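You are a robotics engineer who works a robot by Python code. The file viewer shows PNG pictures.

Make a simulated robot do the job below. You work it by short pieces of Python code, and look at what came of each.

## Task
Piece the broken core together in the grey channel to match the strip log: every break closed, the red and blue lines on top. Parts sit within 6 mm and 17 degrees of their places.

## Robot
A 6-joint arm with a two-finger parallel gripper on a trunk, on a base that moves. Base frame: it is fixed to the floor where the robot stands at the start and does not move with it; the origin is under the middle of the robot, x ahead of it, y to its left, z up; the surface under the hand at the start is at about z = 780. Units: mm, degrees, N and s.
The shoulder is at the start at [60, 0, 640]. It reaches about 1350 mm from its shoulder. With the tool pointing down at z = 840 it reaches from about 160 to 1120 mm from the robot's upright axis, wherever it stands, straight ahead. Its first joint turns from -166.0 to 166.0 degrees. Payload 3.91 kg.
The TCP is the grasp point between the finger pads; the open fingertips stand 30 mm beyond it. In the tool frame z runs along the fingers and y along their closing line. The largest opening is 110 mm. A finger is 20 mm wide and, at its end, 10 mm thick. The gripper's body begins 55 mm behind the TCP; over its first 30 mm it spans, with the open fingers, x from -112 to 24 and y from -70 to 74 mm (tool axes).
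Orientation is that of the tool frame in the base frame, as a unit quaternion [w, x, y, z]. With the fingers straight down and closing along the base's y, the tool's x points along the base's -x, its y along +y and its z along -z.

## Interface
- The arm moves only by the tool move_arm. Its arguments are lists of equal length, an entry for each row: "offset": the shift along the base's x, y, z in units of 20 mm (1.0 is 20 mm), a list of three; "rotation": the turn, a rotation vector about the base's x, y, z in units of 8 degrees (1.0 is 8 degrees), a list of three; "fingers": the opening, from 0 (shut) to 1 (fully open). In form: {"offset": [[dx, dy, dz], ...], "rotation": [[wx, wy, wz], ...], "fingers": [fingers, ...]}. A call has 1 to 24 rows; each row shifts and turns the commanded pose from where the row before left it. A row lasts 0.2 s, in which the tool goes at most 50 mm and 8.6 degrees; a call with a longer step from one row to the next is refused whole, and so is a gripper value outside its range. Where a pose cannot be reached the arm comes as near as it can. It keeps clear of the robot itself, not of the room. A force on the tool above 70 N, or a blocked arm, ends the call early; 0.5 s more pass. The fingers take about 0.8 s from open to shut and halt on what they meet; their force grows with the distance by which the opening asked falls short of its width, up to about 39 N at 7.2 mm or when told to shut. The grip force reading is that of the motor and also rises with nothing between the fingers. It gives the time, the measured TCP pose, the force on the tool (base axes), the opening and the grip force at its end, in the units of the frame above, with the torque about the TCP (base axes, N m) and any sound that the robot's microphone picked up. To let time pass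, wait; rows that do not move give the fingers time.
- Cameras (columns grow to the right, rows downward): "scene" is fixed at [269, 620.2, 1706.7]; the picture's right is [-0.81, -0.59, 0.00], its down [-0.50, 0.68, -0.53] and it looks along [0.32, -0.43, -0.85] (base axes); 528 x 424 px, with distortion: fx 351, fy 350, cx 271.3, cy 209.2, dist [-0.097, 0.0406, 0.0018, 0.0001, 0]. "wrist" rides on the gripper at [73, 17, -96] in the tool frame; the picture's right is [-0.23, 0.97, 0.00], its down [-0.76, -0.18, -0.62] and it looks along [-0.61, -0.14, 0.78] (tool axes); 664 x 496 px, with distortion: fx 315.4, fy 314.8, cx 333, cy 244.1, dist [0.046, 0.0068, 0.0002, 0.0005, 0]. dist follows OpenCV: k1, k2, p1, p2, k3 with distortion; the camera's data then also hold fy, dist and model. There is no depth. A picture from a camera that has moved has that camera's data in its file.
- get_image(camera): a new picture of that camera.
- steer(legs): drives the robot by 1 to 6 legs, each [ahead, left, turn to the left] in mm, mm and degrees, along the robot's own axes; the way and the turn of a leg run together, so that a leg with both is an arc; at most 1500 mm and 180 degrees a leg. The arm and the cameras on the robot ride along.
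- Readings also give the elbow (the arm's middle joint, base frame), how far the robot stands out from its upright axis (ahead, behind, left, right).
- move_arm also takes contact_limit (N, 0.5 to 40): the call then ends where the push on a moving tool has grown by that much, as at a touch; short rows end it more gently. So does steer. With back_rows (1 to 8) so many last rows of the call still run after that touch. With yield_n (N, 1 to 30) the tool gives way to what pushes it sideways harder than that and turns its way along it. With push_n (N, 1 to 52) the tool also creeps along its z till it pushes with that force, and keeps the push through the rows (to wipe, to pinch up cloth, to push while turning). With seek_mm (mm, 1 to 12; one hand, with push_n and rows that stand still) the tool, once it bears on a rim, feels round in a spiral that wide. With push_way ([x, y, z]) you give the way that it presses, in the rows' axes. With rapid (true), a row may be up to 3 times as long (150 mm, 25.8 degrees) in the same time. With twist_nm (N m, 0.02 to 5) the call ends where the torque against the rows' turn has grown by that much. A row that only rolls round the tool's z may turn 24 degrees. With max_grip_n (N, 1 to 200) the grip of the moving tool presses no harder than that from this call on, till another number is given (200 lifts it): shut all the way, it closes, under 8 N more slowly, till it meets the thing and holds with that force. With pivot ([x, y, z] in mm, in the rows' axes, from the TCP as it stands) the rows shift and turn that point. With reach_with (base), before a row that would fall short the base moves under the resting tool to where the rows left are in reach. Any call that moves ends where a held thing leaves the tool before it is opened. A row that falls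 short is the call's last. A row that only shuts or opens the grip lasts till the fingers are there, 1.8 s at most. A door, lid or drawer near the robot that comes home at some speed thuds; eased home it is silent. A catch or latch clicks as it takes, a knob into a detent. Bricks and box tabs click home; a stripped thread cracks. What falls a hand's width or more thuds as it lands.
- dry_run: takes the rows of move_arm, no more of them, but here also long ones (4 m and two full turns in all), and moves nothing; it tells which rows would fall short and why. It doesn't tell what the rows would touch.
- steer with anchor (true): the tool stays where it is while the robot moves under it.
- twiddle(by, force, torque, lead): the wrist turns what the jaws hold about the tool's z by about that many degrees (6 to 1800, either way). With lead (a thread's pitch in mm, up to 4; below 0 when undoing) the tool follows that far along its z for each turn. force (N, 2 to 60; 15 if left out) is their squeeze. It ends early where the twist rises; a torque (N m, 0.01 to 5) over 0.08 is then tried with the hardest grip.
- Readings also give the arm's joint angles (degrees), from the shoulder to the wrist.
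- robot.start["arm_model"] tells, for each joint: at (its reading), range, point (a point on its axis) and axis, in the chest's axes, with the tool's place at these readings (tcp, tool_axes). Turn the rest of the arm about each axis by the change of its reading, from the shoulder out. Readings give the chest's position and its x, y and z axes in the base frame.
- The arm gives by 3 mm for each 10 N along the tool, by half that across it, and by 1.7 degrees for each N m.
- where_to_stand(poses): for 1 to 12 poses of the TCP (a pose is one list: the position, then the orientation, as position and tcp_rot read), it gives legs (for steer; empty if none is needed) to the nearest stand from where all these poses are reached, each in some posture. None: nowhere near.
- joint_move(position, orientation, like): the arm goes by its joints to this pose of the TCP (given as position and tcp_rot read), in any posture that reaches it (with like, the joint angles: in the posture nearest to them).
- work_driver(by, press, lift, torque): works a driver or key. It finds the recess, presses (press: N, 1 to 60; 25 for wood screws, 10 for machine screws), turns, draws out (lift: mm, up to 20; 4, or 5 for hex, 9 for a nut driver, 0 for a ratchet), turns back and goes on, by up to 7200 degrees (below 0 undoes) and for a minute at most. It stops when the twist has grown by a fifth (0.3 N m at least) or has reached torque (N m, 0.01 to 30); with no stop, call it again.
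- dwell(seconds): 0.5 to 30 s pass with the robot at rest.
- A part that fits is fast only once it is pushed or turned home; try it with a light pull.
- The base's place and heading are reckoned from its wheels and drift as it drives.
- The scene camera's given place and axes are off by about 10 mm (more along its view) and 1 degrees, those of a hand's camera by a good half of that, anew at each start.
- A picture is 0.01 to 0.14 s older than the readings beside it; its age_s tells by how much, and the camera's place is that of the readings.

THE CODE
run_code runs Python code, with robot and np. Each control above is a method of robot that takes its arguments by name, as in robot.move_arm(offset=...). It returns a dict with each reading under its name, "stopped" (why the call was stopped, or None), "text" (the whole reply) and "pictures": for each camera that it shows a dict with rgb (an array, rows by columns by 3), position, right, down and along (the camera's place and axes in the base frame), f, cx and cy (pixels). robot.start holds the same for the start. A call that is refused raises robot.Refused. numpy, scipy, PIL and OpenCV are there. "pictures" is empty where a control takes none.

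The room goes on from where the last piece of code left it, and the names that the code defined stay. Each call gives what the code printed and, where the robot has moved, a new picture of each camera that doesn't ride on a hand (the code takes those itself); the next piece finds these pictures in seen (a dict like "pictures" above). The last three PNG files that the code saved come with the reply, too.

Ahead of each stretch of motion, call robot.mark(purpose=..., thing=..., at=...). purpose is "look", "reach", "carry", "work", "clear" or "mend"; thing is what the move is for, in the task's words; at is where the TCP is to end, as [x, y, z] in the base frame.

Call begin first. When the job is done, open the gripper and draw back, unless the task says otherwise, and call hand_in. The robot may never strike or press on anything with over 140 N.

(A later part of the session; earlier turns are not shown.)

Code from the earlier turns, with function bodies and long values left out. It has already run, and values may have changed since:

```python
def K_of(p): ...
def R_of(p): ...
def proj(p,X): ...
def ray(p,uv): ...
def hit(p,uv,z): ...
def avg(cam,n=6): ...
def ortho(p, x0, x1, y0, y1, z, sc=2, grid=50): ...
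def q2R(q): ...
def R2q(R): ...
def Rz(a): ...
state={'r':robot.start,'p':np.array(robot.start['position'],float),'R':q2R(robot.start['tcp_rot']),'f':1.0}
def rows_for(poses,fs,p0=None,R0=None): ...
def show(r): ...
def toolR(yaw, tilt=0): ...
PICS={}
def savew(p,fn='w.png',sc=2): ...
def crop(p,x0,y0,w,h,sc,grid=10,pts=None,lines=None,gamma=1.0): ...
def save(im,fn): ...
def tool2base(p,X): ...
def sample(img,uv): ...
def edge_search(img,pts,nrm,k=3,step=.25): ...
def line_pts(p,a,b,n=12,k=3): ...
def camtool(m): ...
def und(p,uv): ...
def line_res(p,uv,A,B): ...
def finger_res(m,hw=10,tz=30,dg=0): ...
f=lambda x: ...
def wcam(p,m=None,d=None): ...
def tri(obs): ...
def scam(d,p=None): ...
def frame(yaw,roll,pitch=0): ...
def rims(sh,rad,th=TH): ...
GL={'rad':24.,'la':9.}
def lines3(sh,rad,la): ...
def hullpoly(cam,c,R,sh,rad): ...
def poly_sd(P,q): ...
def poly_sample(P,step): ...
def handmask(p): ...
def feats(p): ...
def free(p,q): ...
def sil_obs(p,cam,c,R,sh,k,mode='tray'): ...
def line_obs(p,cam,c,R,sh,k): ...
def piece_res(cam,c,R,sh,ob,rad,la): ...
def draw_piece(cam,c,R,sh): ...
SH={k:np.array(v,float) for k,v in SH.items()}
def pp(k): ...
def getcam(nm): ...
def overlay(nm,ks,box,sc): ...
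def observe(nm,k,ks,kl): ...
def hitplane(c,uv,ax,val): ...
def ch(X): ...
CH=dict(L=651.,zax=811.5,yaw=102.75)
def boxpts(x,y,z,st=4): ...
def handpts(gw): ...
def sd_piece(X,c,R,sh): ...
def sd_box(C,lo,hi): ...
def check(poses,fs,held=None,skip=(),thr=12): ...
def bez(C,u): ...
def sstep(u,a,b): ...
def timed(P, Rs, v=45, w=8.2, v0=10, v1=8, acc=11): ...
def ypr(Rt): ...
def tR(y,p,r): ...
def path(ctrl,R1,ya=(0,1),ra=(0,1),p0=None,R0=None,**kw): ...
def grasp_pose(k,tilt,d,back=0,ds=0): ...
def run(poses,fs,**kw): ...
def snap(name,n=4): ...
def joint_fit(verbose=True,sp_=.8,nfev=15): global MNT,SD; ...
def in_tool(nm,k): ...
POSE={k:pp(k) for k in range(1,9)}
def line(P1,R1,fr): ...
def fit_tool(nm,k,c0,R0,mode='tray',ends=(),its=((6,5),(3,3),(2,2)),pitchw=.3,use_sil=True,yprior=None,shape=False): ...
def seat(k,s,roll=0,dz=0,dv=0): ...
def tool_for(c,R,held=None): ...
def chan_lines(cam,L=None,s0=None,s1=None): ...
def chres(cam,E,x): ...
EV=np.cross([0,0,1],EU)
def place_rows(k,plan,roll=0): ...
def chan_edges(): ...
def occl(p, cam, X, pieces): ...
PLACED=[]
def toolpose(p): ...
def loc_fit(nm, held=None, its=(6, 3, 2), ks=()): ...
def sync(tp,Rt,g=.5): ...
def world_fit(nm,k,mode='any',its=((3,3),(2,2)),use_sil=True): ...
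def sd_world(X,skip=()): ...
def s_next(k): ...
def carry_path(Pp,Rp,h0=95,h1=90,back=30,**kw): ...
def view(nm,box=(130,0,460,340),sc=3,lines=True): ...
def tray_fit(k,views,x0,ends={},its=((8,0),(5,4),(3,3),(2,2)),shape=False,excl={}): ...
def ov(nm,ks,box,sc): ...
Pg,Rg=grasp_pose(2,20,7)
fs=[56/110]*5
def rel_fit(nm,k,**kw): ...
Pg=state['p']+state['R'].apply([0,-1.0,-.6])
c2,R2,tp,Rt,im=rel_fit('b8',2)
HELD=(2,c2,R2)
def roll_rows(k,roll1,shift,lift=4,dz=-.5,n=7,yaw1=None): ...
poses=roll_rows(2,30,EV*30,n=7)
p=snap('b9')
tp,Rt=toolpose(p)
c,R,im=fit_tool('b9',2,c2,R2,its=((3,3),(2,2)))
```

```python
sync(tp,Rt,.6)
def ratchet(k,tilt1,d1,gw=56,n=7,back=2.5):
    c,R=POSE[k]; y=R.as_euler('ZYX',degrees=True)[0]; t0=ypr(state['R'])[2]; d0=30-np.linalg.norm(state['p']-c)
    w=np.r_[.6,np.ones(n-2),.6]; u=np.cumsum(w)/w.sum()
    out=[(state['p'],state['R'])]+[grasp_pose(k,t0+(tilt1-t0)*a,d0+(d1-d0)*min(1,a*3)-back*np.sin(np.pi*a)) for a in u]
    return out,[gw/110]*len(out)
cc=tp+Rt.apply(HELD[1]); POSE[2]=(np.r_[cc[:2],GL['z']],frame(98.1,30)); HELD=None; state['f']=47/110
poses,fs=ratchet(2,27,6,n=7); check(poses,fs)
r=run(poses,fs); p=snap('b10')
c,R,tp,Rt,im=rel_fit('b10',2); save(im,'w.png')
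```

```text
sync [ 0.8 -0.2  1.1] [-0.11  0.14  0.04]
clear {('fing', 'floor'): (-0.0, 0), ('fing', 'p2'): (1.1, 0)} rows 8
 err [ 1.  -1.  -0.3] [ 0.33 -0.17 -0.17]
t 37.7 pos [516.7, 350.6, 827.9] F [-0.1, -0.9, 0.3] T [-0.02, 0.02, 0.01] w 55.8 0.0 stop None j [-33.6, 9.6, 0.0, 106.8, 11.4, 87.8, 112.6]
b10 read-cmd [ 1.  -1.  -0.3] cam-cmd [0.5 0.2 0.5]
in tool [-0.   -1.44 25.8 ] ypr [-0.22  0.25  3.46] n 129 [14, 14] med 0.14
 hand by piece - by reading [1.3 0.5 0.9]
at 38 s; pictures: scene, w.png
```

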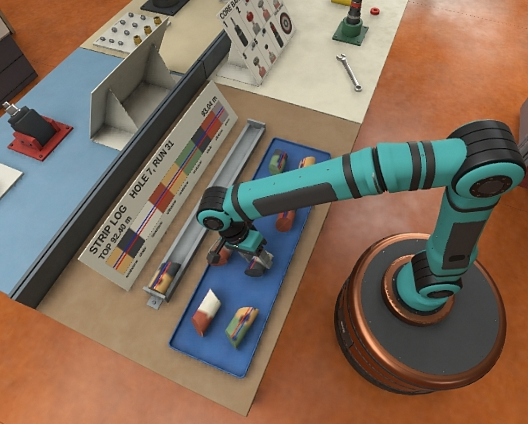

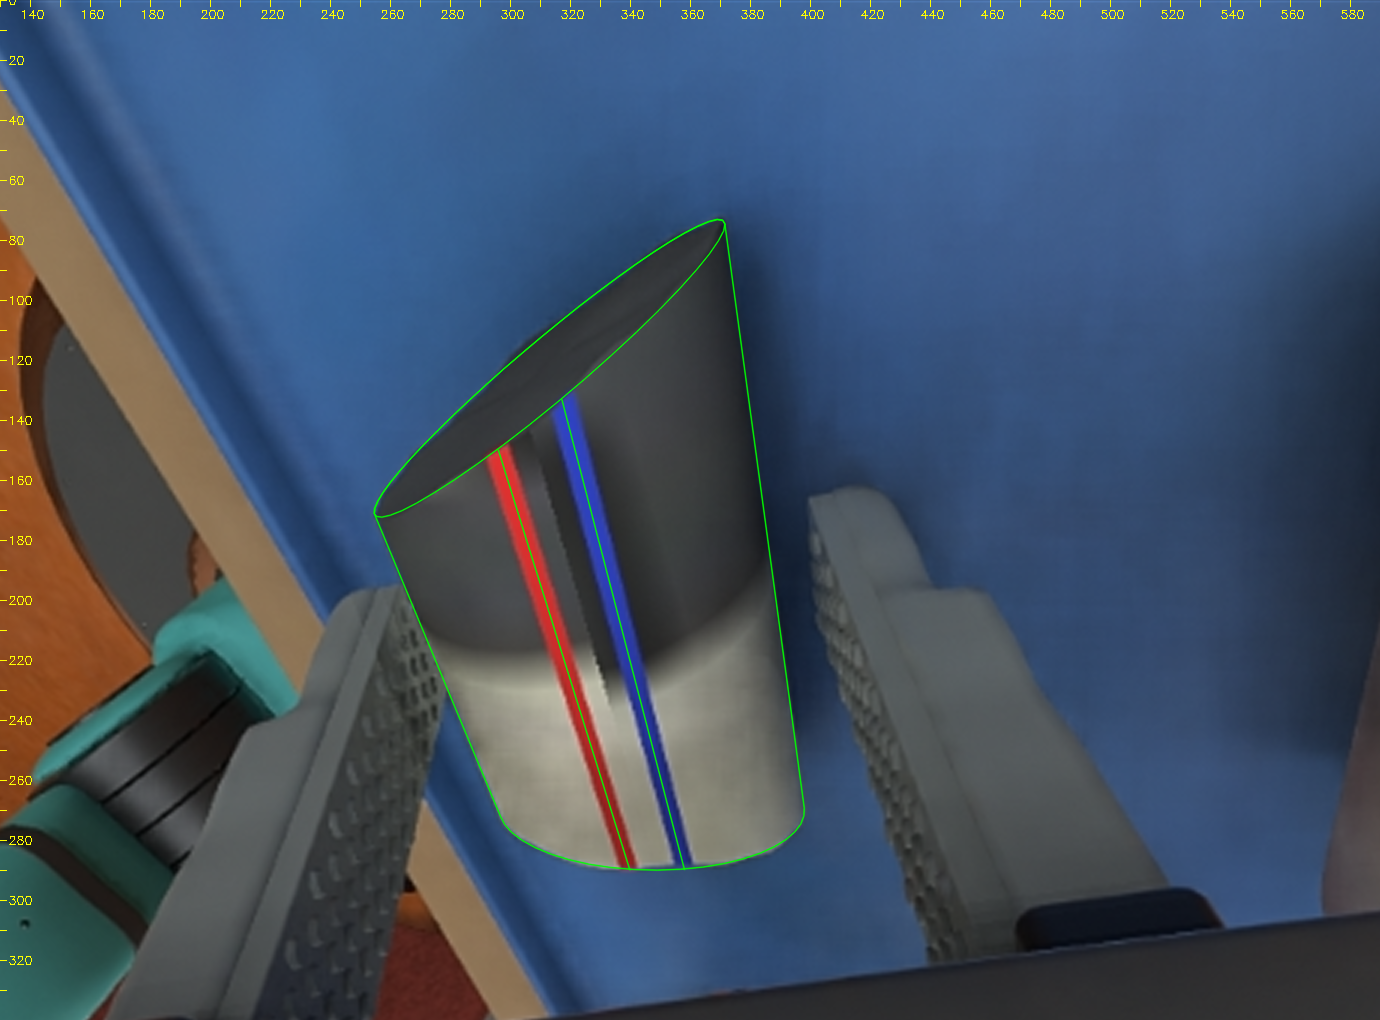

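```python
sync(tp,Rt,1.)
Pg=state['p']+state['R'].apply([0,-1.4,2.5])
r=run([(Pg,state['R'])]*4,[56/110]*3+[0]); p=snap('b11')
c2,R2,tp,Rt,im=rel_fit('b11',2); save(im,'w.png')
```

```text
sync [2.  0.1 1. ] [ 0.33 -0.17 -0.17]
 err [ 0.1 -0.3 -0. ] [-0.33  0.47  0.15]
t 39.1 pos [515.5, 351.1, 827.6] F [1.5, 0.9, 3.8] T [0.01, -0.06, 0.02] w 46.8 39.1 stop None j [-33.7, 9.6, 0.0, 107.0, 11.4, 88.0, 112.7]
b11 read-cmd [ 0.1 -0.3 -0. ] cam-cmd [-1.6 -0.5  0.6]
in tool [ 0.2  -0.18 23.83] ypr [-0.05 -0.    3.01] n 103 [14, 14] med 0.21
 hand by piece - by reading [1.3 0.4 0. ]
at 39 s; pictures: scene, w.png
```

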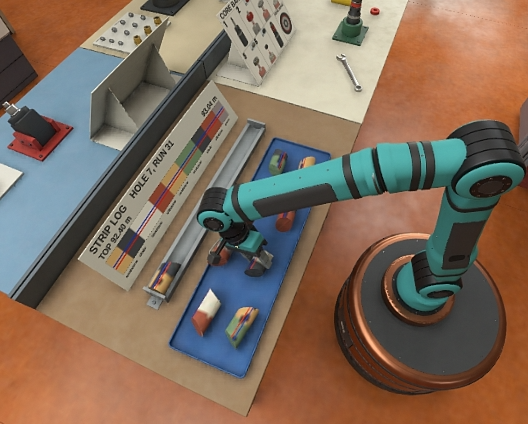

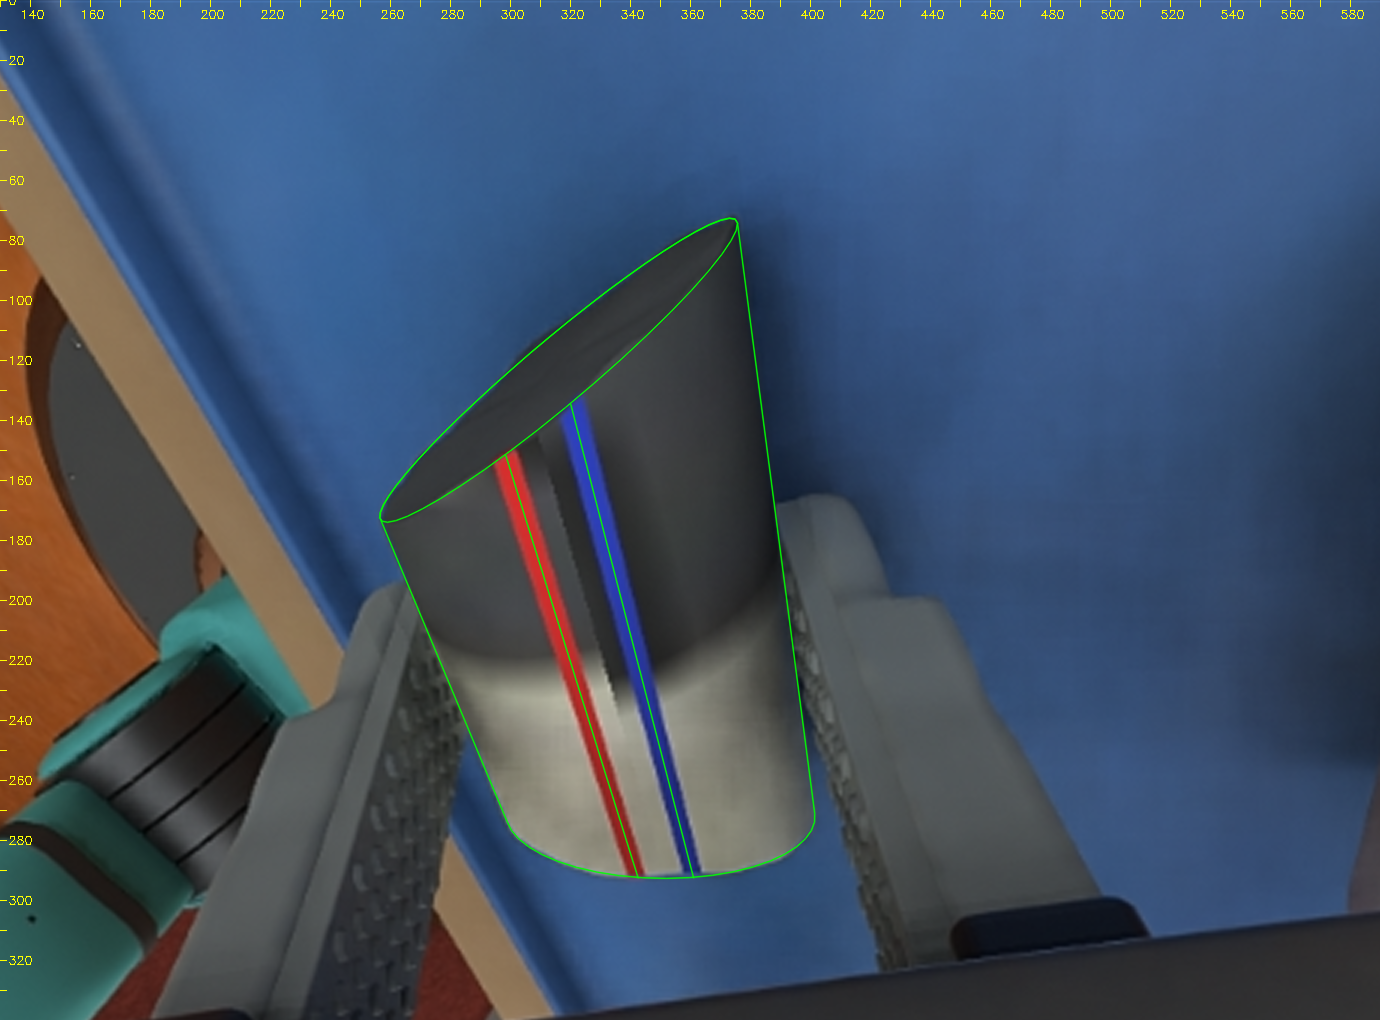

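```python
HELD=(2,c2,R2); sync(tp,Rt,.5)
Pp,Rp=tool_for(*seat(2,s_next(2)-9,roll=0,dz=20))
poses,us=carry_path(Pp,Rp,h0=115,h1=75,v0=4,v1=6,v=32,acc=7)
b=check(poses,0,held=HELD,thr=20)
robot.mark(purpose='carry',thing='second core piece (shale/limestone)',at=tool_for(*seat(2,s_next(2)))[0].round(1).tolist())
if min(v[0] for k_,v in b.items() if 'floor' not in k_)>5:
    r=run(poses,0); p=snap('b12')
    tp,Rt=loc_fit('b12',HELD,its=(8,3,2))
    save(view('b12'),'w.png'); save(view('b12',lines=False),'w2.png')
```

```text
sync [ 0.6 -0.   0.3] [-0.33  0.47  0.15]
clear {('fing', 'floor'): (4.8, 0), ('body', 'p8'): (15.0, 0), ('held', 'floor'): (1.8, 0), ('held', 'p1'): (7.7, 12), ('held', 'chan'): (10.4, 12), ('fing', 'p1'): (16.8, 12)} rows 13
 err [-2.  -0.4 -0. ] [-0.18  0.06 -0.13]
t 42.4 pos [702.2, 457.3, 854.0] F [-0.2, 0.5, -3.6] T [-0.02, 0.02, 0.0] w 46.8 39.0 stop None j [-35.8, 19.1, 0.0, 88.7, -1.4, 69.2, 113.3]
b12 read-cmd [-2.  -0.4 -0. ] cam-cmd [-3.  -2.9 -0.4]
b12 d [-0.21 -0.05 -1.06 -0.03  0.01  0.11] med 0.14 {'no': 36, 'ni': 16, 'fi': 17, 'fo': 19}
 held s,v,z [522.69   3.03 828.92] ypr [-0.02  0.19  0.11]
at 42 s; pictures: scene, w.png, w2.png
```

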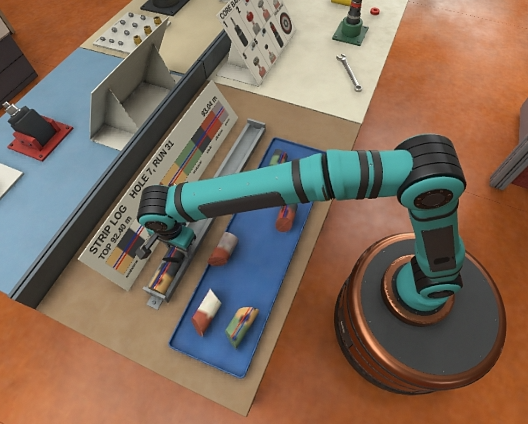

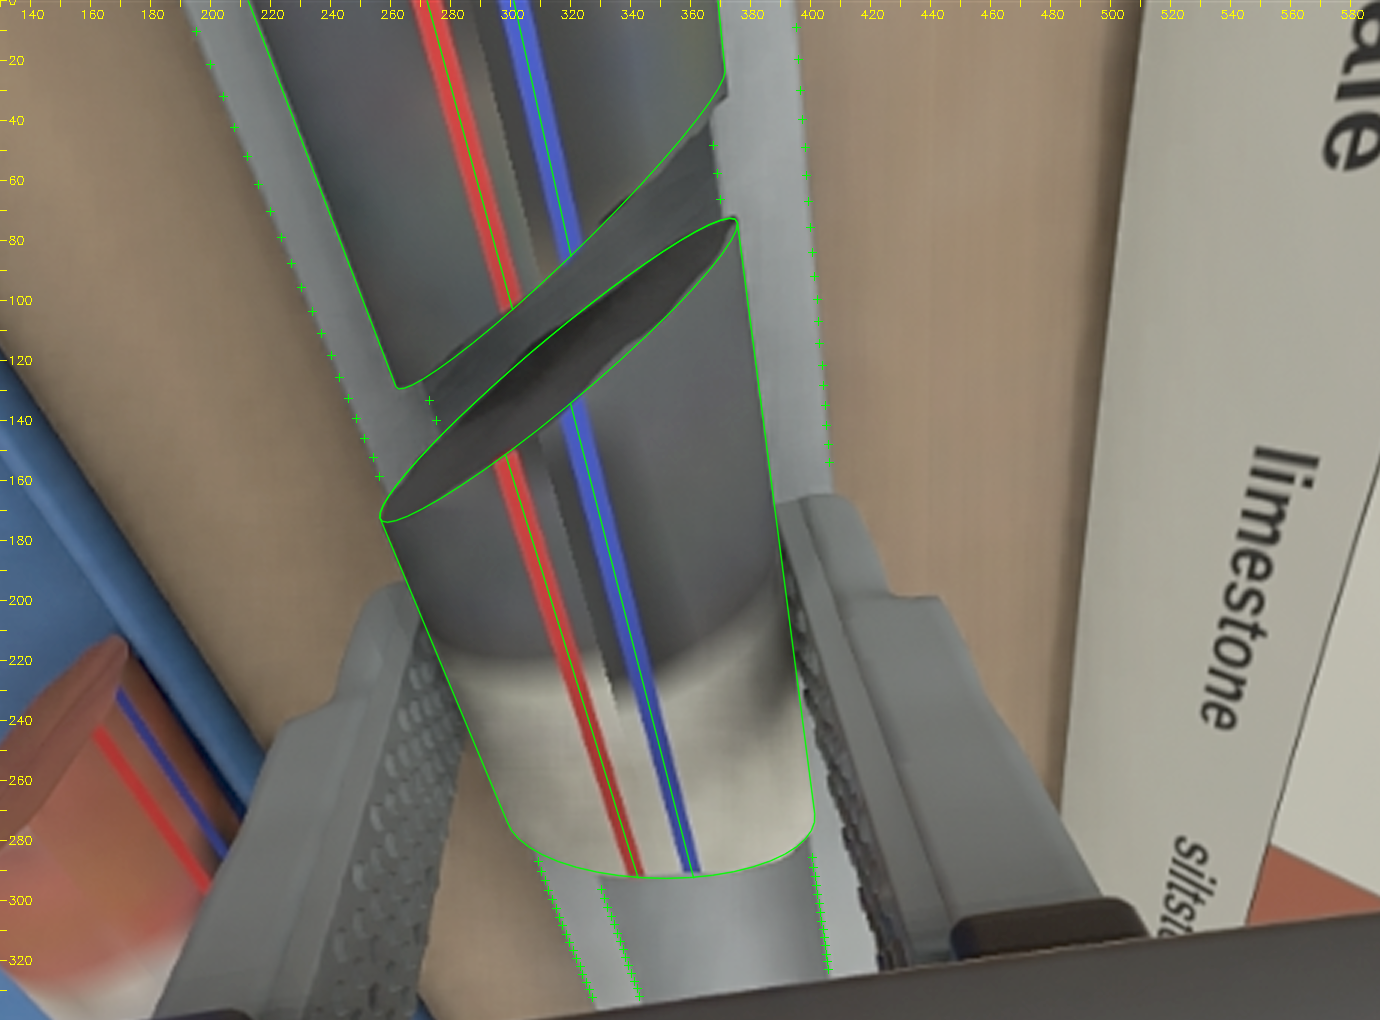

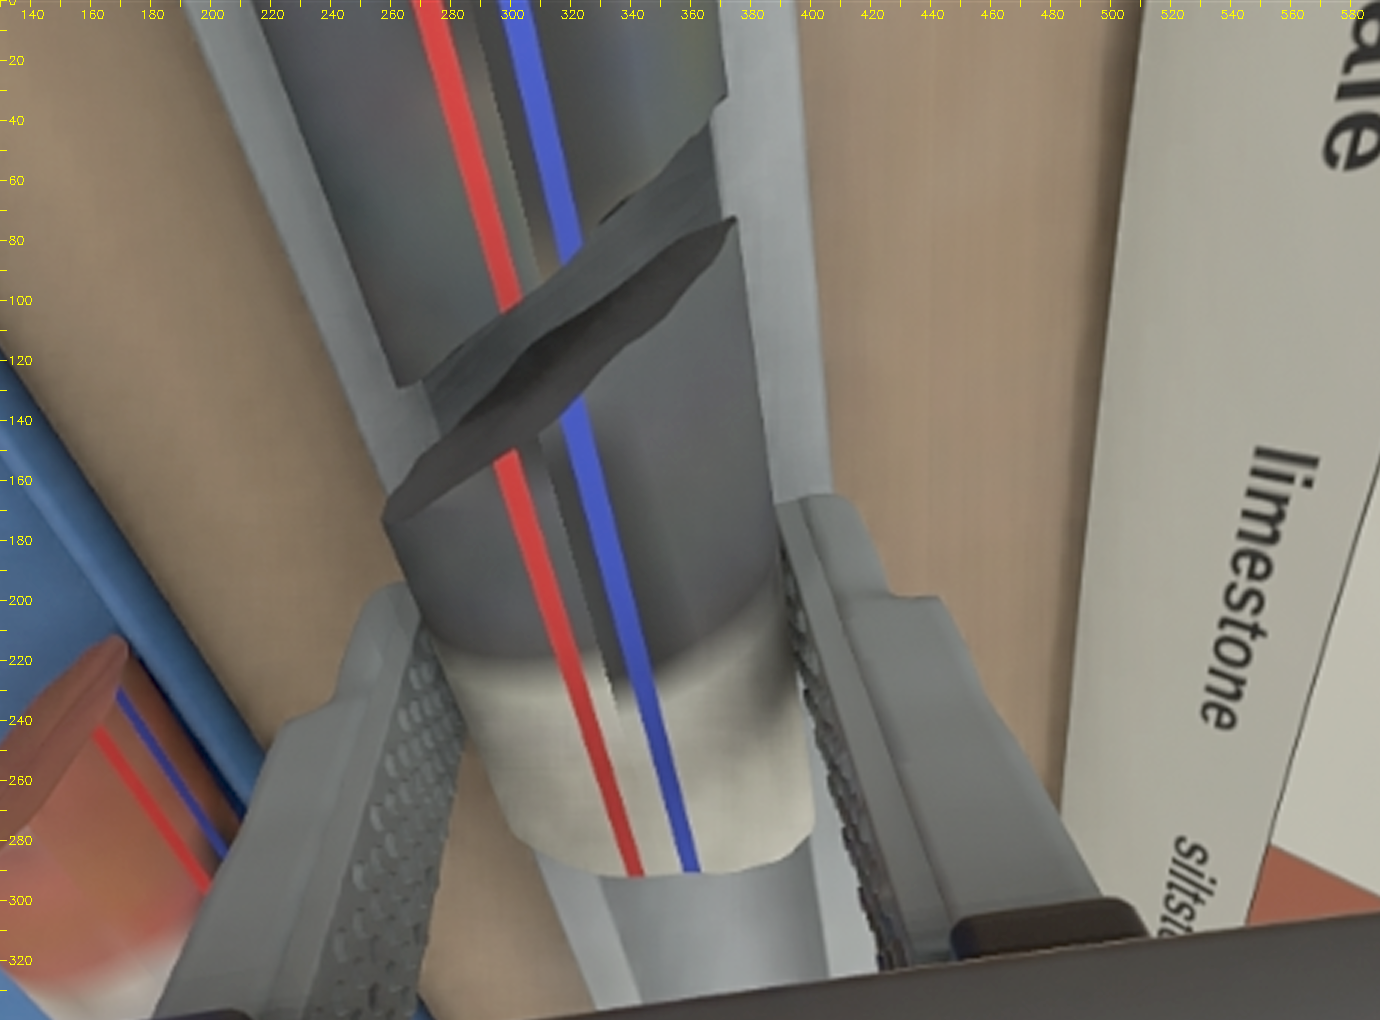

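```python
def lower(k,name,gap=2.,dz=.8,g=.7):
    sync(tp,Rt,g); s=s_next(k); c=ch(state['p']+state['R'].apply(HELD[1]))[0]; h=c[2]-CH['zax']
    plan=[(c[0]+(s-gap-c[0])*a,h+(dz-h)*b_) for a,b_ in((.3,.24),(.6,.49),(.85,.72),(1,.87),(1,.96),(1,1))]
    poses=place_rows(k,plan); check(poses,0,held=HELD,thr=5)
    r=run(poses+poses[-1:],0,contact_limit=6); snap(name); out=loc_fit(name,HELD,its=(6,3,2)); print(' shut at s',round(s,1))
    save(np.hstack([view(name,(190,0,240,340),3),view(name,(190,0,240,340),3,lines=False)]),'w.png'); return out
tp,Rt=lower(2,'b13')
```

```text
sync [-2.7 -1.7 -1.3] [-0.21  0.07 -0.02]
clear {('held', 'p1'): (0.3, 5), ('held', 'chan'): (0.9, 5), ('fing', 'chan'): (2.2, 5), ('held', 'floor'): (3.9, 5)} rows 6
 err [-0.4  1.9 -1.3] [ 0.06 -0.    0.29]
t 44.2 pos [702.2, 466.4, 833.5] F [-1.8, -2.6, -1.7] T [-0.06, 0.13, -0.04] w 46.8 39.2 stop None j [-36.3, 20.1, 0.0, 89.1, -1.3, 67.7, 113.5]
b13 read-cmd [-0.4  1.9 -1.3] cam-cmd [-2.   1.4  0.2]
b13 d [ 0.63  0.13  0.08 -0.07  0.    0.06] med 0.19 {'no': 39, 'ni': 14, 'fi': 12, 'fo': 17}
 held s,v,z [532.68   0.13 810.51] ypr [0.35 0.01 0.  ]
 shut at s 532.8
at 44 s; pictures: scene, w.png
```

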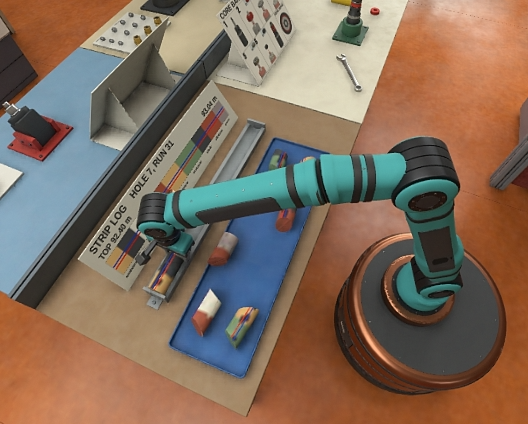

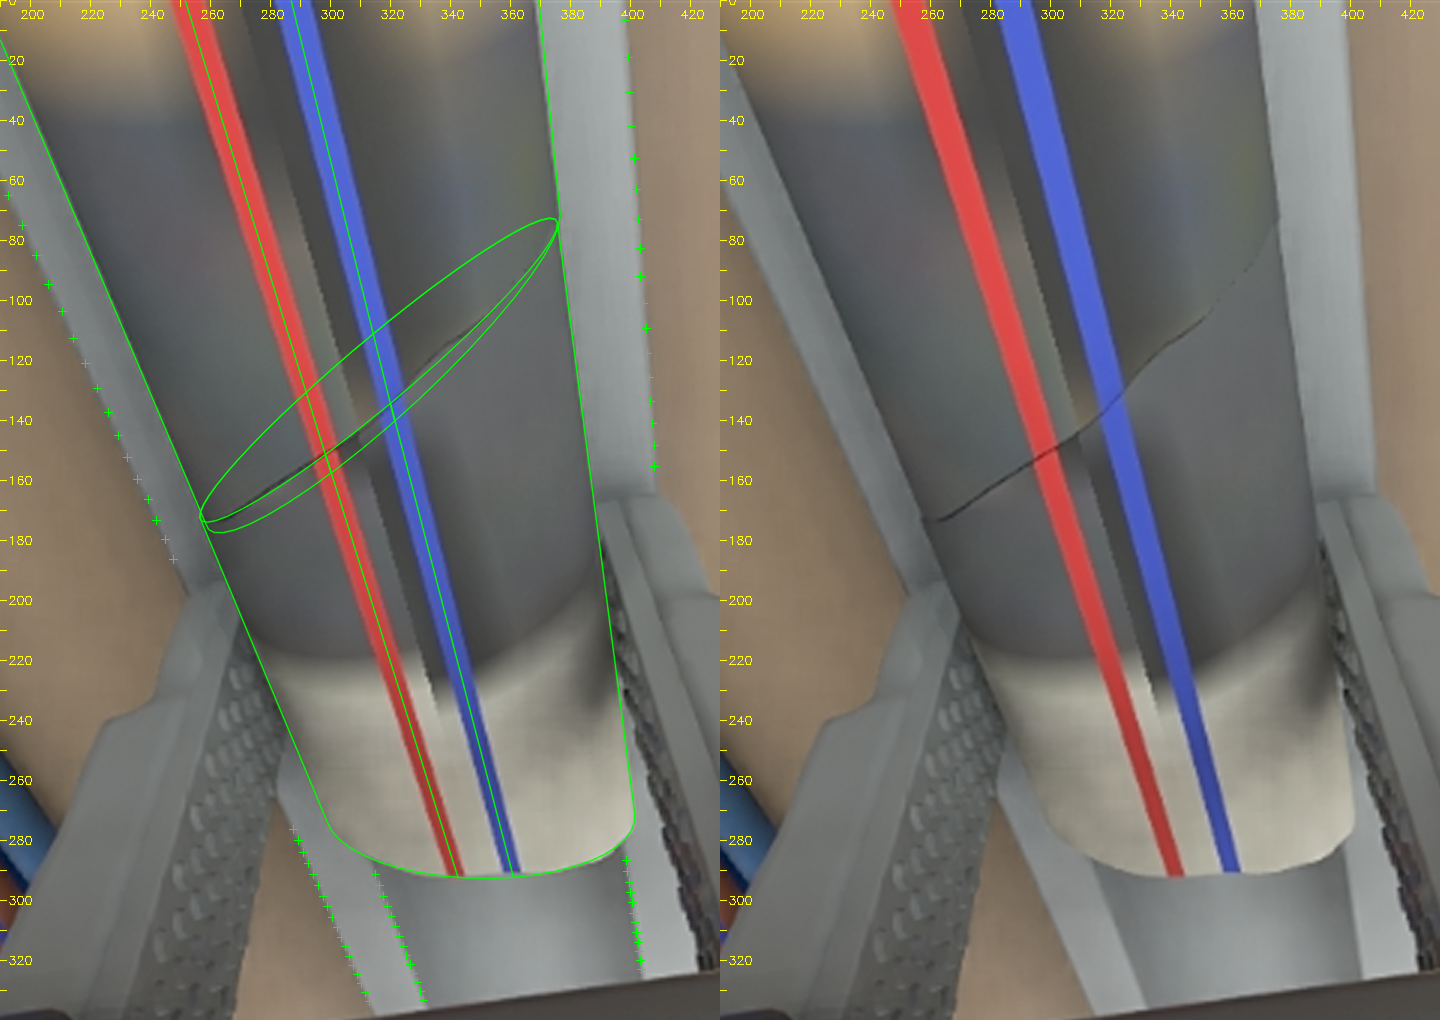

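```python
NAMES={3:'third core piece (limestone/siltstone)',4:'fourth core piece (siltstone/sandstone)',5:'fifth core piece (sandstone/mudstone)',6:'sixth core piece (mudstone/shale)',7:'seventh core piece (shale/siltstone)',8:'eighth core piece (siltstone/granite)',2:'second core piece (shale/limestone)'}
def release_rows():
    p0,R0=state['p'].copy(),state['R']; up=-R0.apply([0,0,1])
    return [(p0,R0),(p0+up*.5,R0),(p0+up*6,R0),(p0+up*18,R0)],[56/110,56/110,56/110,56/110]
def done_piece(k,tp,Rt):
    global HELD
    c=ch(tp+Rt.apply(HELD[1]))[0]; ro=(Rt*HELD[2]).as_euler('ZYX',degrees=True)[2]
    POSE[k]=seat(k,c[0],roll=ro); PLACED.append(k); HELD=None; state['f']=47/110
def reach_rows(pa,R0,k,tilt,d,back=45,h0=70,h1=45,gw=60,even=False,side=(0,0,0),**kw):
    Pg,Rg=grasp_pose(k,tilt,d,back=back); u=np.linspace(0,1,301); a=ypr(R0); b=ypr(Rg)
    P=bez([pa,pa+[0,0,h0],Pg-Rg.apply([0,0,h1])+side,Pg],u)
    Rs=tR(a[0]+(b[0]-a[0])*(np.clip((u-.03)/.97,0,1) if even else sstep(u,.08,.9)),*[a[i]+(b[i]-a[i])*sstep(u,.15,1 if even else .92) for i in (1,2)])
    poses,us=timed(P,Rs,**kw); return poses,list((56+(gw-56)*np.clip(us*3,0,1))/110)
sync(tp,Rt,.7); done_piece(2,tp,Rt)
rel,frel=release_rows()
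poses,fs=reach_rows(*rel[-1],3,-22.5,8,even=True,h0=110,h1=50,w=8.55,v0=26,v1=18,acc=24)
check(rel+poses,frel+fs,thr=20); print(len(poses),robot.dry_run(**rows_for(poses[:24],fs[:24],*rel[-1]))['text'])
state['from']=poses[-1]+(.55,); check([grasp_pose(3,-22.5,8,back=b) for b in(30,20,10,0)],56/110); del state['from']
```

```text
sync [-0.6  1.8 -0.5] [-0.01  0.    0.35]
clear {('fing', 'floor'): (19.2, 0), ('fing', 'chan'): (1.8, 0), ('fing', 'p1'): (9.3, 0), ('fing', 'p2'): (1.1, 0)} rows 26
22 every row is in reach
clear {('fing', 'p3'): (4.2, 3), ('fing', 'trayrim'): (11.3, 3), ('fing', 'floor'): (1.7, 3)} rows 4
at 44 s; pictures: scene
```

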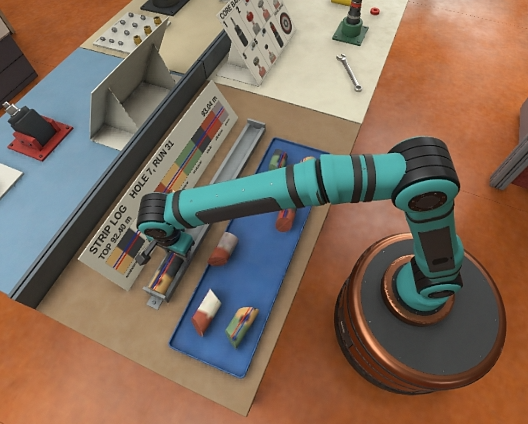

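```python
def go_next(kprev,k,tilt,d,rel,frel,poses,fs,name,minc=6):
    state['from']=rel[-1]+(frel[-1],); b=check(poses,fs,thr=20); del state['from']
    if b and min(v[0] for v in b.values())<minc: print('too tight'); return False
    robot.mark(purpose='clear',thing=NAMES[kprev],at=rel[-1][0].round(1).tolist()); run(rel,frel); snap(name+'r',3)
    robot.mark(purpose='reach',thing=NAMES[k],at=grasp_pose(k,tilt,d)[0].round(1).tolist())
    run(poses,fs); snap(name); return True
if go_next(2,3,-22.5,8,rel,frel,poses,fs,'c1'):
    loc_fit('c1r'); c,R,im=world_fit('c1r',2)
    save(ov('c1',[3,5],(0,0,664,400),2),'w.png'); save(view('c1r',lines=False),'w2.png')
```

```text
clear {('fing', 'p1'): (11.5, 0), ('fing', 'p2'): (9.2, 0)} rows 22
 err [ 0.5  0.9 -0.7] [-0.04  0.23 -0.05]
t 45.8 pos [701.8, 466.4, 851.7] F [-1.3, 0.4, 0.3] T [0.01, 0.01, 0.02] w 55.6 0.1 stop None j [-36.3, 19.8, 0.0, 87.8, -1.3, 69.5, 113.4]
c1r read-cmd [ 0.5  0.9 -0.7] cam-cmd [-0.9  0.8 -0.3]
 err [ 1.3 -1.1 -0.1] [-0.19  0.3   0.12]
t 50.7 pos [563.6, 543.6, 868.7] F [0.2, 0.0, 0.2] T [0.0, -0.01, -0.01] w 59.9 0.1 stop None j [-43.7, 21.5, 0.0, 85.1, 12.9, 91.9, -55.8]
c1 read-cmd [ 1.3 -1.1 -0.1] cam-cmd [-0.6 -2.4  0.4]
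c1r d [ 0.92  0.17 -0.31 -0.04  0.    0.25] med 0.13 {'no': 53, 'ni': 24, 'fi': 22, 'fo': 43}
in tool [-0.61 -0.82 41.99] ypr [-0.47 -0.12  2.81] n 97 [14, 14] med 0.15
 piece 2 s,v,z [532.1   -0.05 809.61] ypr [ 0.03 -0.11  0.05]
at 51 s; pictures: scene, w.png, w2.png
```

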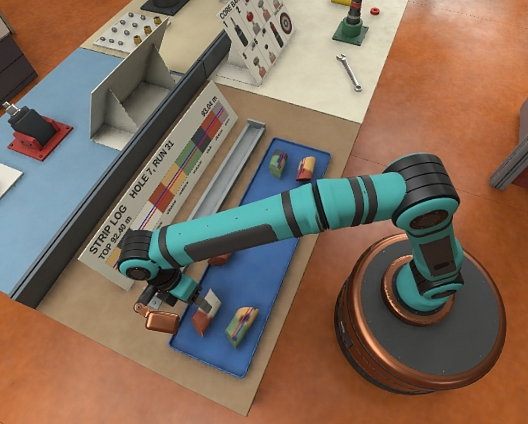

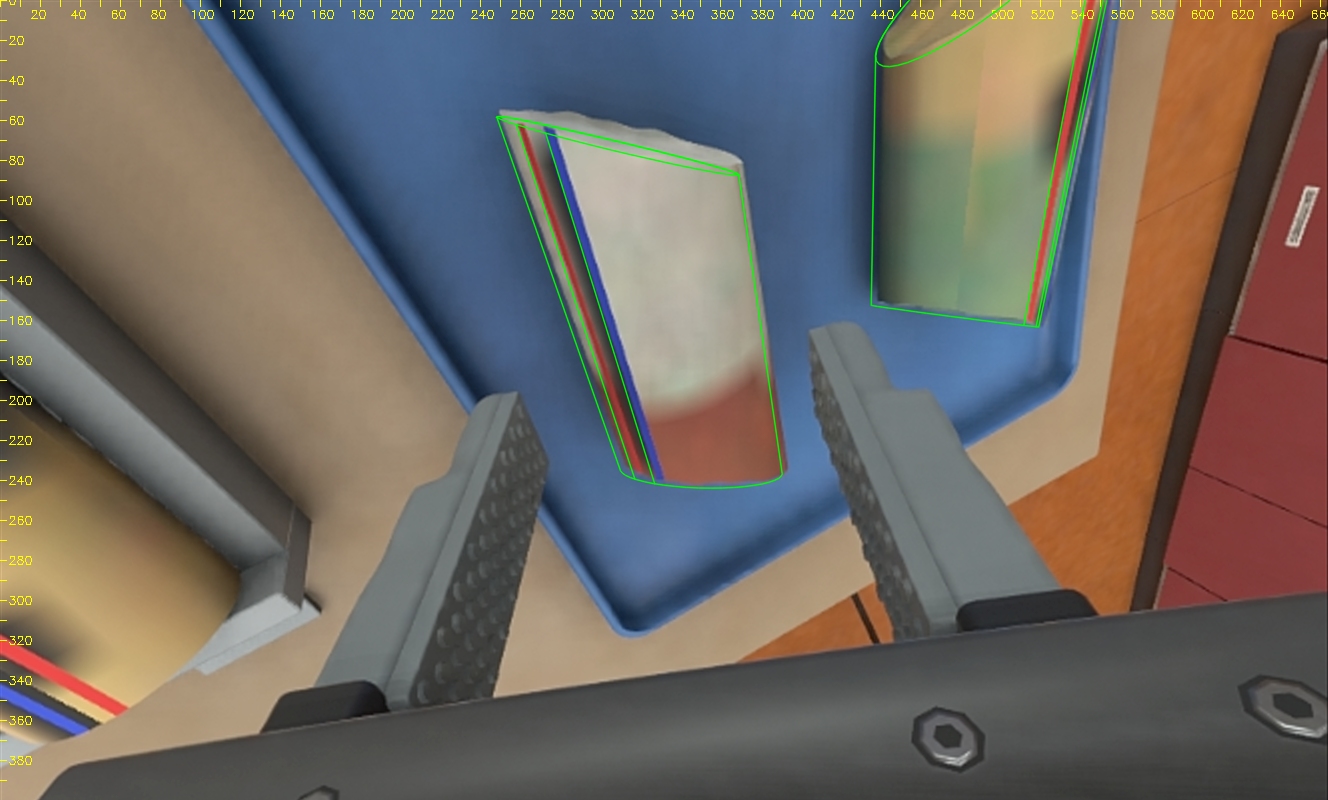

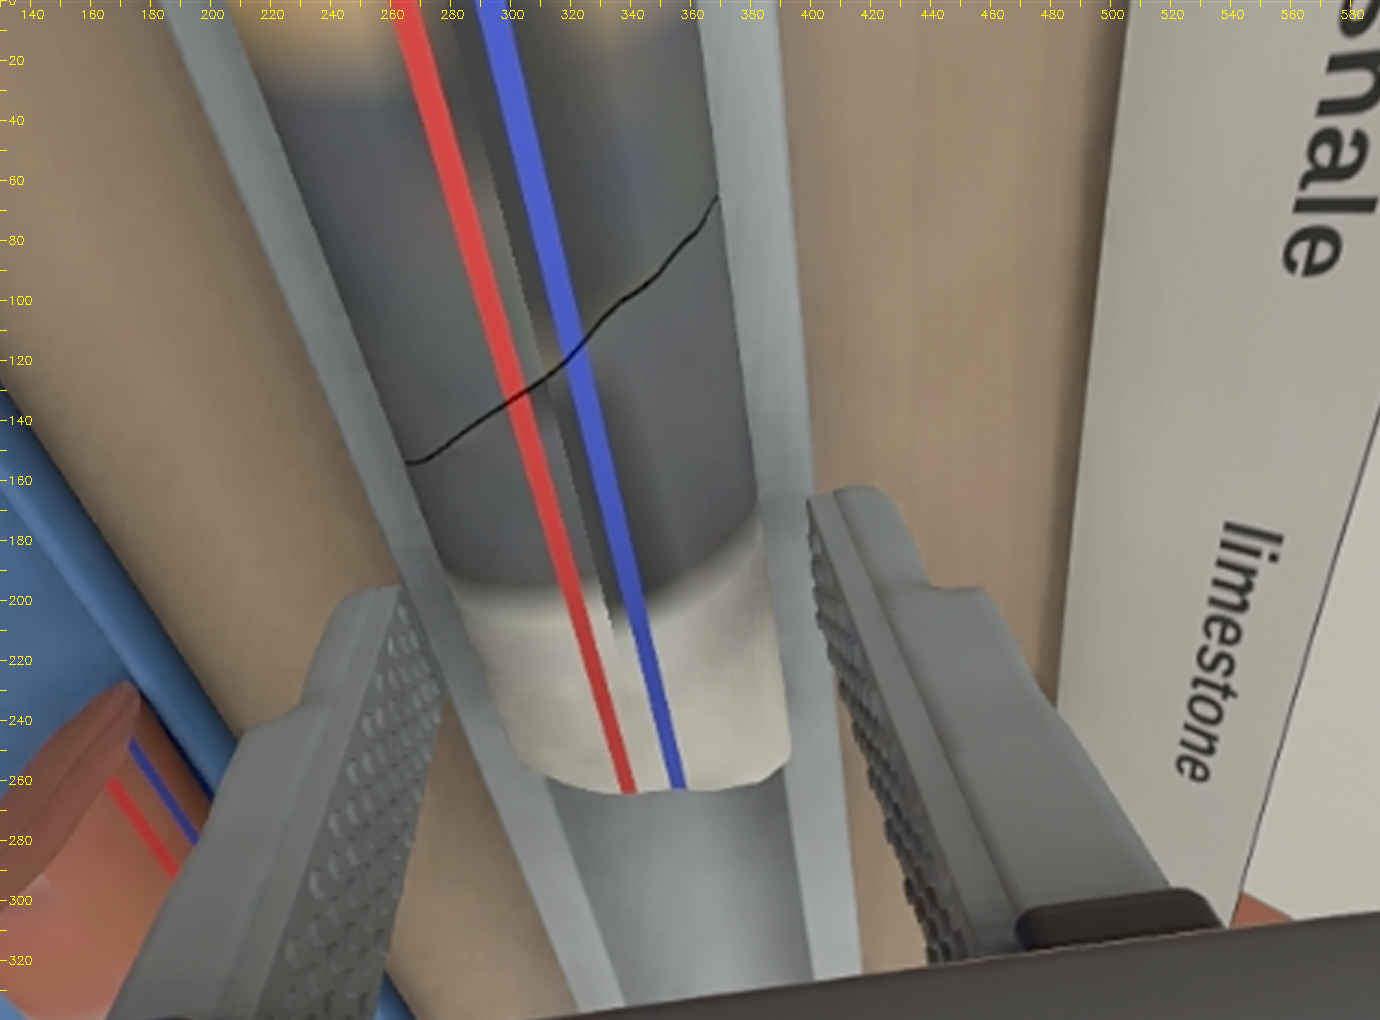

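```python
CH['zax']=810.0; POSE[2]=seat(2,532.3); POSE[1]=seat(1,532.3+SH[2][0]+SH[1][0]+.3)
def refit(nm,k,ends=None,shape=True,excl=None):
    c,R=POSE[k]; y,_,ro=R.as_euler('ZYX',degrees=True)
    x=tray_fit(k,[nm],[c[0],c[1],y,ro],ends={nm:ends} if ends else {},its=((8,6),(4,3),(2,2)),shape=shape,excl={nm:excl} if excl else {})
    tp,Rt=toolpose(PICS[nm]); return tp+x[9:12],Rt
def approach(k,tilt,d,name,gw=56):
    Pg,Rg=grasp_pose(k,tilt,d); poses=line(Pg,Rg,[.22,.5,.75,.92,1]); b=check(poses,gw/110)
    r=run(poses,[gw/110]*5); snap(name); return rel_fit(name,k)
tp,Rt=refit('c1',3,ends=[(0,0,(260.5,62)),(1,0,(275,63.5)),(1,1,(330,240))]); print(SH[3])
save(ov('c1',[3],(200,20,240,260),4),'w2.png')
sync(tp,Rt,.7)
c,R,tp,Rt,im=approach(3,-22.5,6.5,'c2'); save(im,'w.png')
```

```text
3 [535.56 539.71 -81.56 -60.08] dshape [ 0.48   0.023 -0.071  0.006 -0.004] dcam [ 0.   0.  -0.1] s,v [641.4 146.9]
[45.41151138  0.2972215   0.34264707 -0.06497392  0.56244055]
 sync [ 0.3 -1.7  0.1] [-0.19  0.3   0.12]
clear {('fing', 'p3'): (4.0, 3), ('fing', 'floor'): (3.1, 4)} rows 5
 err [-0.1 -0.  -1.1] [-0.21 -0.04  0.03]
t 52.1 pos [544.4, 541.0, 827.5] F [-0.1, 0.4, -0.7] T [0.0, 0.01, 0.02] w 55.5 0.0 stop None j [-44.6, 21.2, 0.0, 90.0, 12.9, 87.3, -56.5]
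c2 read-cmd [-0.1 -0.  -1.1] cam-cmd [-1.7 -0.1  0.1]
in tool [-0.04 -0.03 23.55] ypr [ -0.18  -0.01 -37.31] n 154 [14, 14] med 0.13
 hand by piece - by reading [0.8 0.1 0.6]
at 52 s; pictures: scene, w2.png, w.png
```

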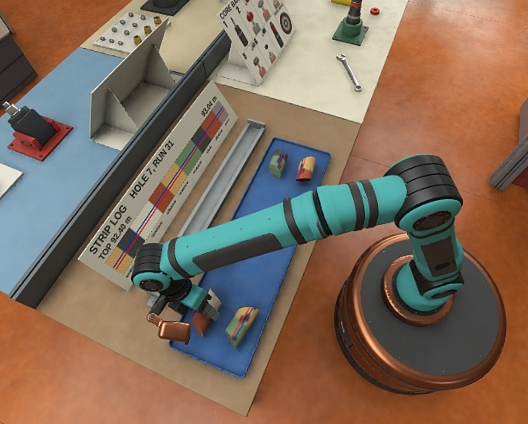

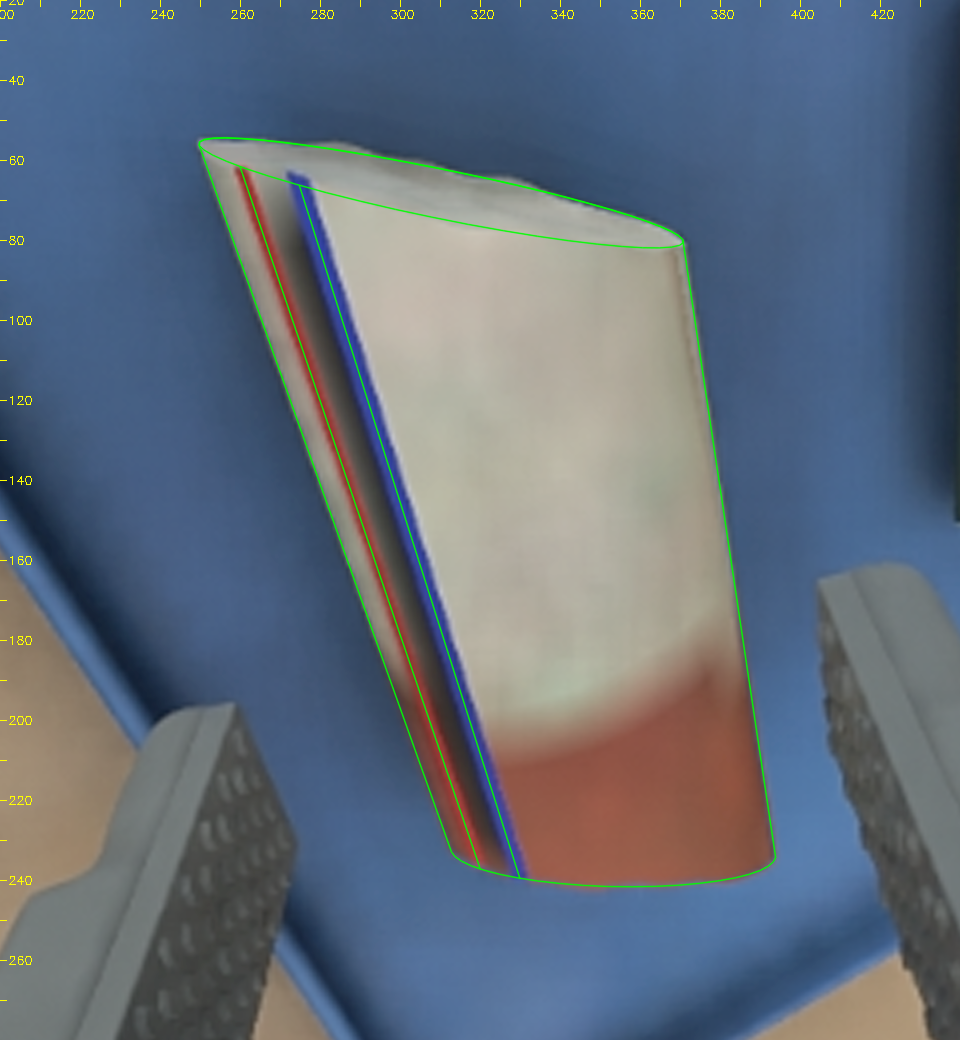

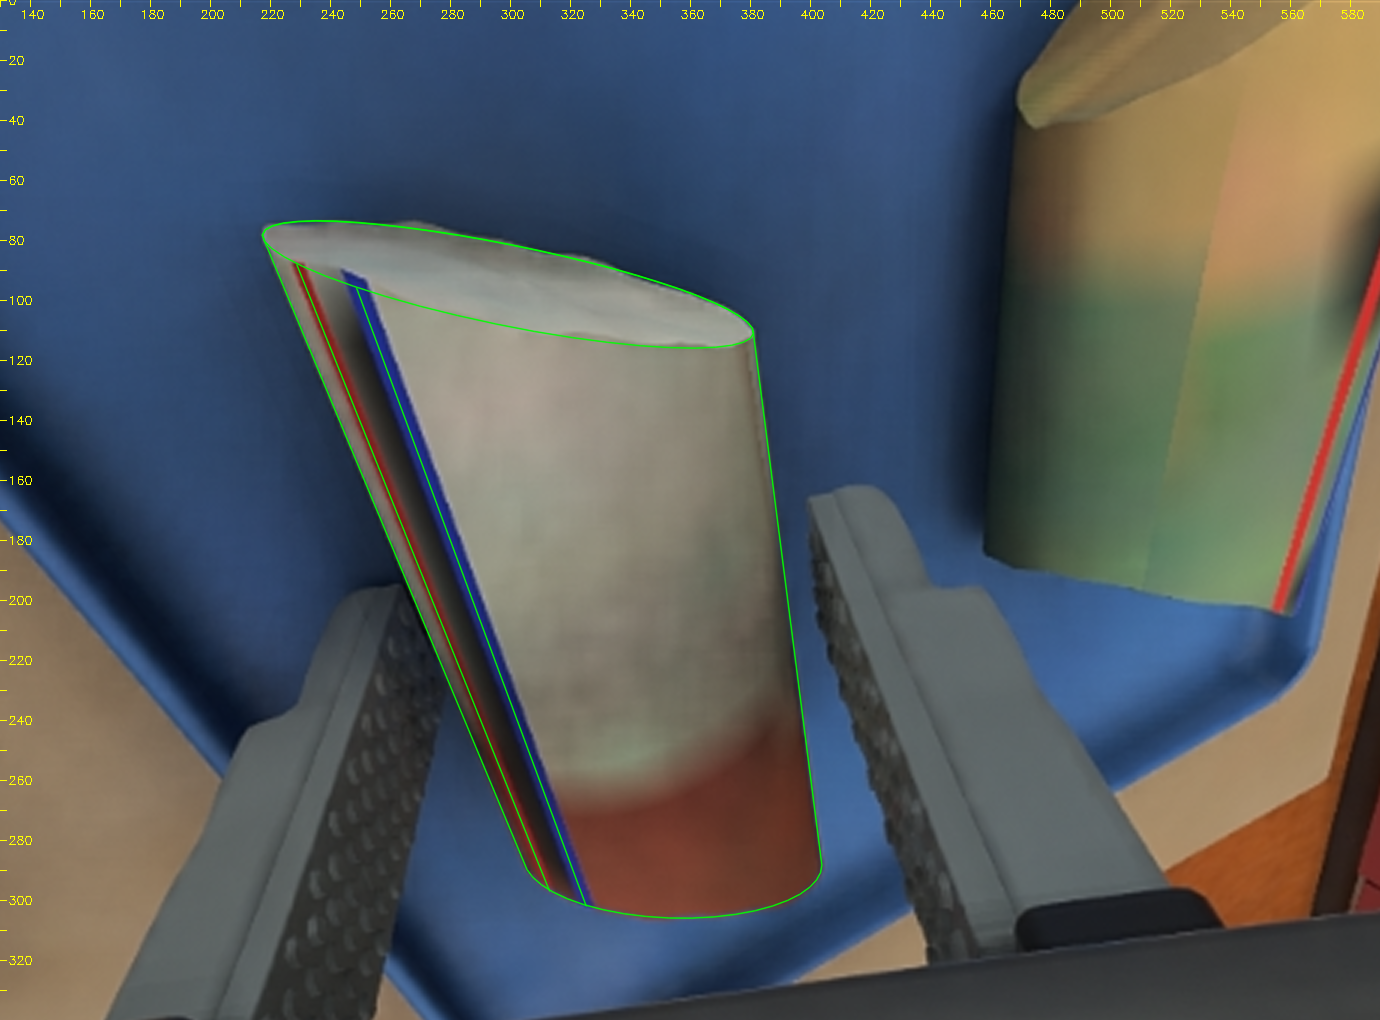

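```python
sync(tp,Rt,1.); HELD=(3,c,R)
robot.mark(purpose='work',thing=NAMES[3]+': roll its lines up',at=grasp_pose(3,22.3,6.5)[0].round(1).tolist())
poses=[(state['p'],state['R'])]+roll_rows(3,-15,EV*4,lift=3.5,dz=-.8,n=7)
check(poses,0,held=HELD)
r=run(poses+poses[-1:],0); p=snap('c3'); tp,Rt=toolpose(p)
c3,R3,im=fit_tool('c3',3,HELD[1],HELD[2],its=((4,4),(2,2))); save(im,'w.png')
print(tp+Rt.apply(c3),(Rt*R3).as_euler('ZYX',degrees=True))
```

```text
sync [-0.   0.   0.1] [-0.21 -0.04  0.03]
clear {('fing', 'floor'): (4.1, 7), ('held', 'floor'): (-1.0, 7)} rows 8
 err [-0.4  1.2  0.9] [ 0.13  0.   -0.04]
t 54.5 pos [522.4, 538.7, 828.7] F [-0.4, 0.1, 1.6] T [-0.19, -0.02, 0.03] w 47.0 38.7 stop None j [-53.8, 8.9, 0.0, 107.0, -20.8, 49.7, -33.1]
c3 read-cmd [-0.4  1.2  0.9] cam-cmd [-0.7  1.5  1.6]
in tool [ 0.19 -0.14 23.66] ypr [ -0.23  -0.33 -36.84] n 131 [10, 14] med 0.17
[531.28269252 540.0159643  807.23984643] [-81.89402181  -0.15047647 -14.52022705]
at 55 s; pictures: scene, w.png
```

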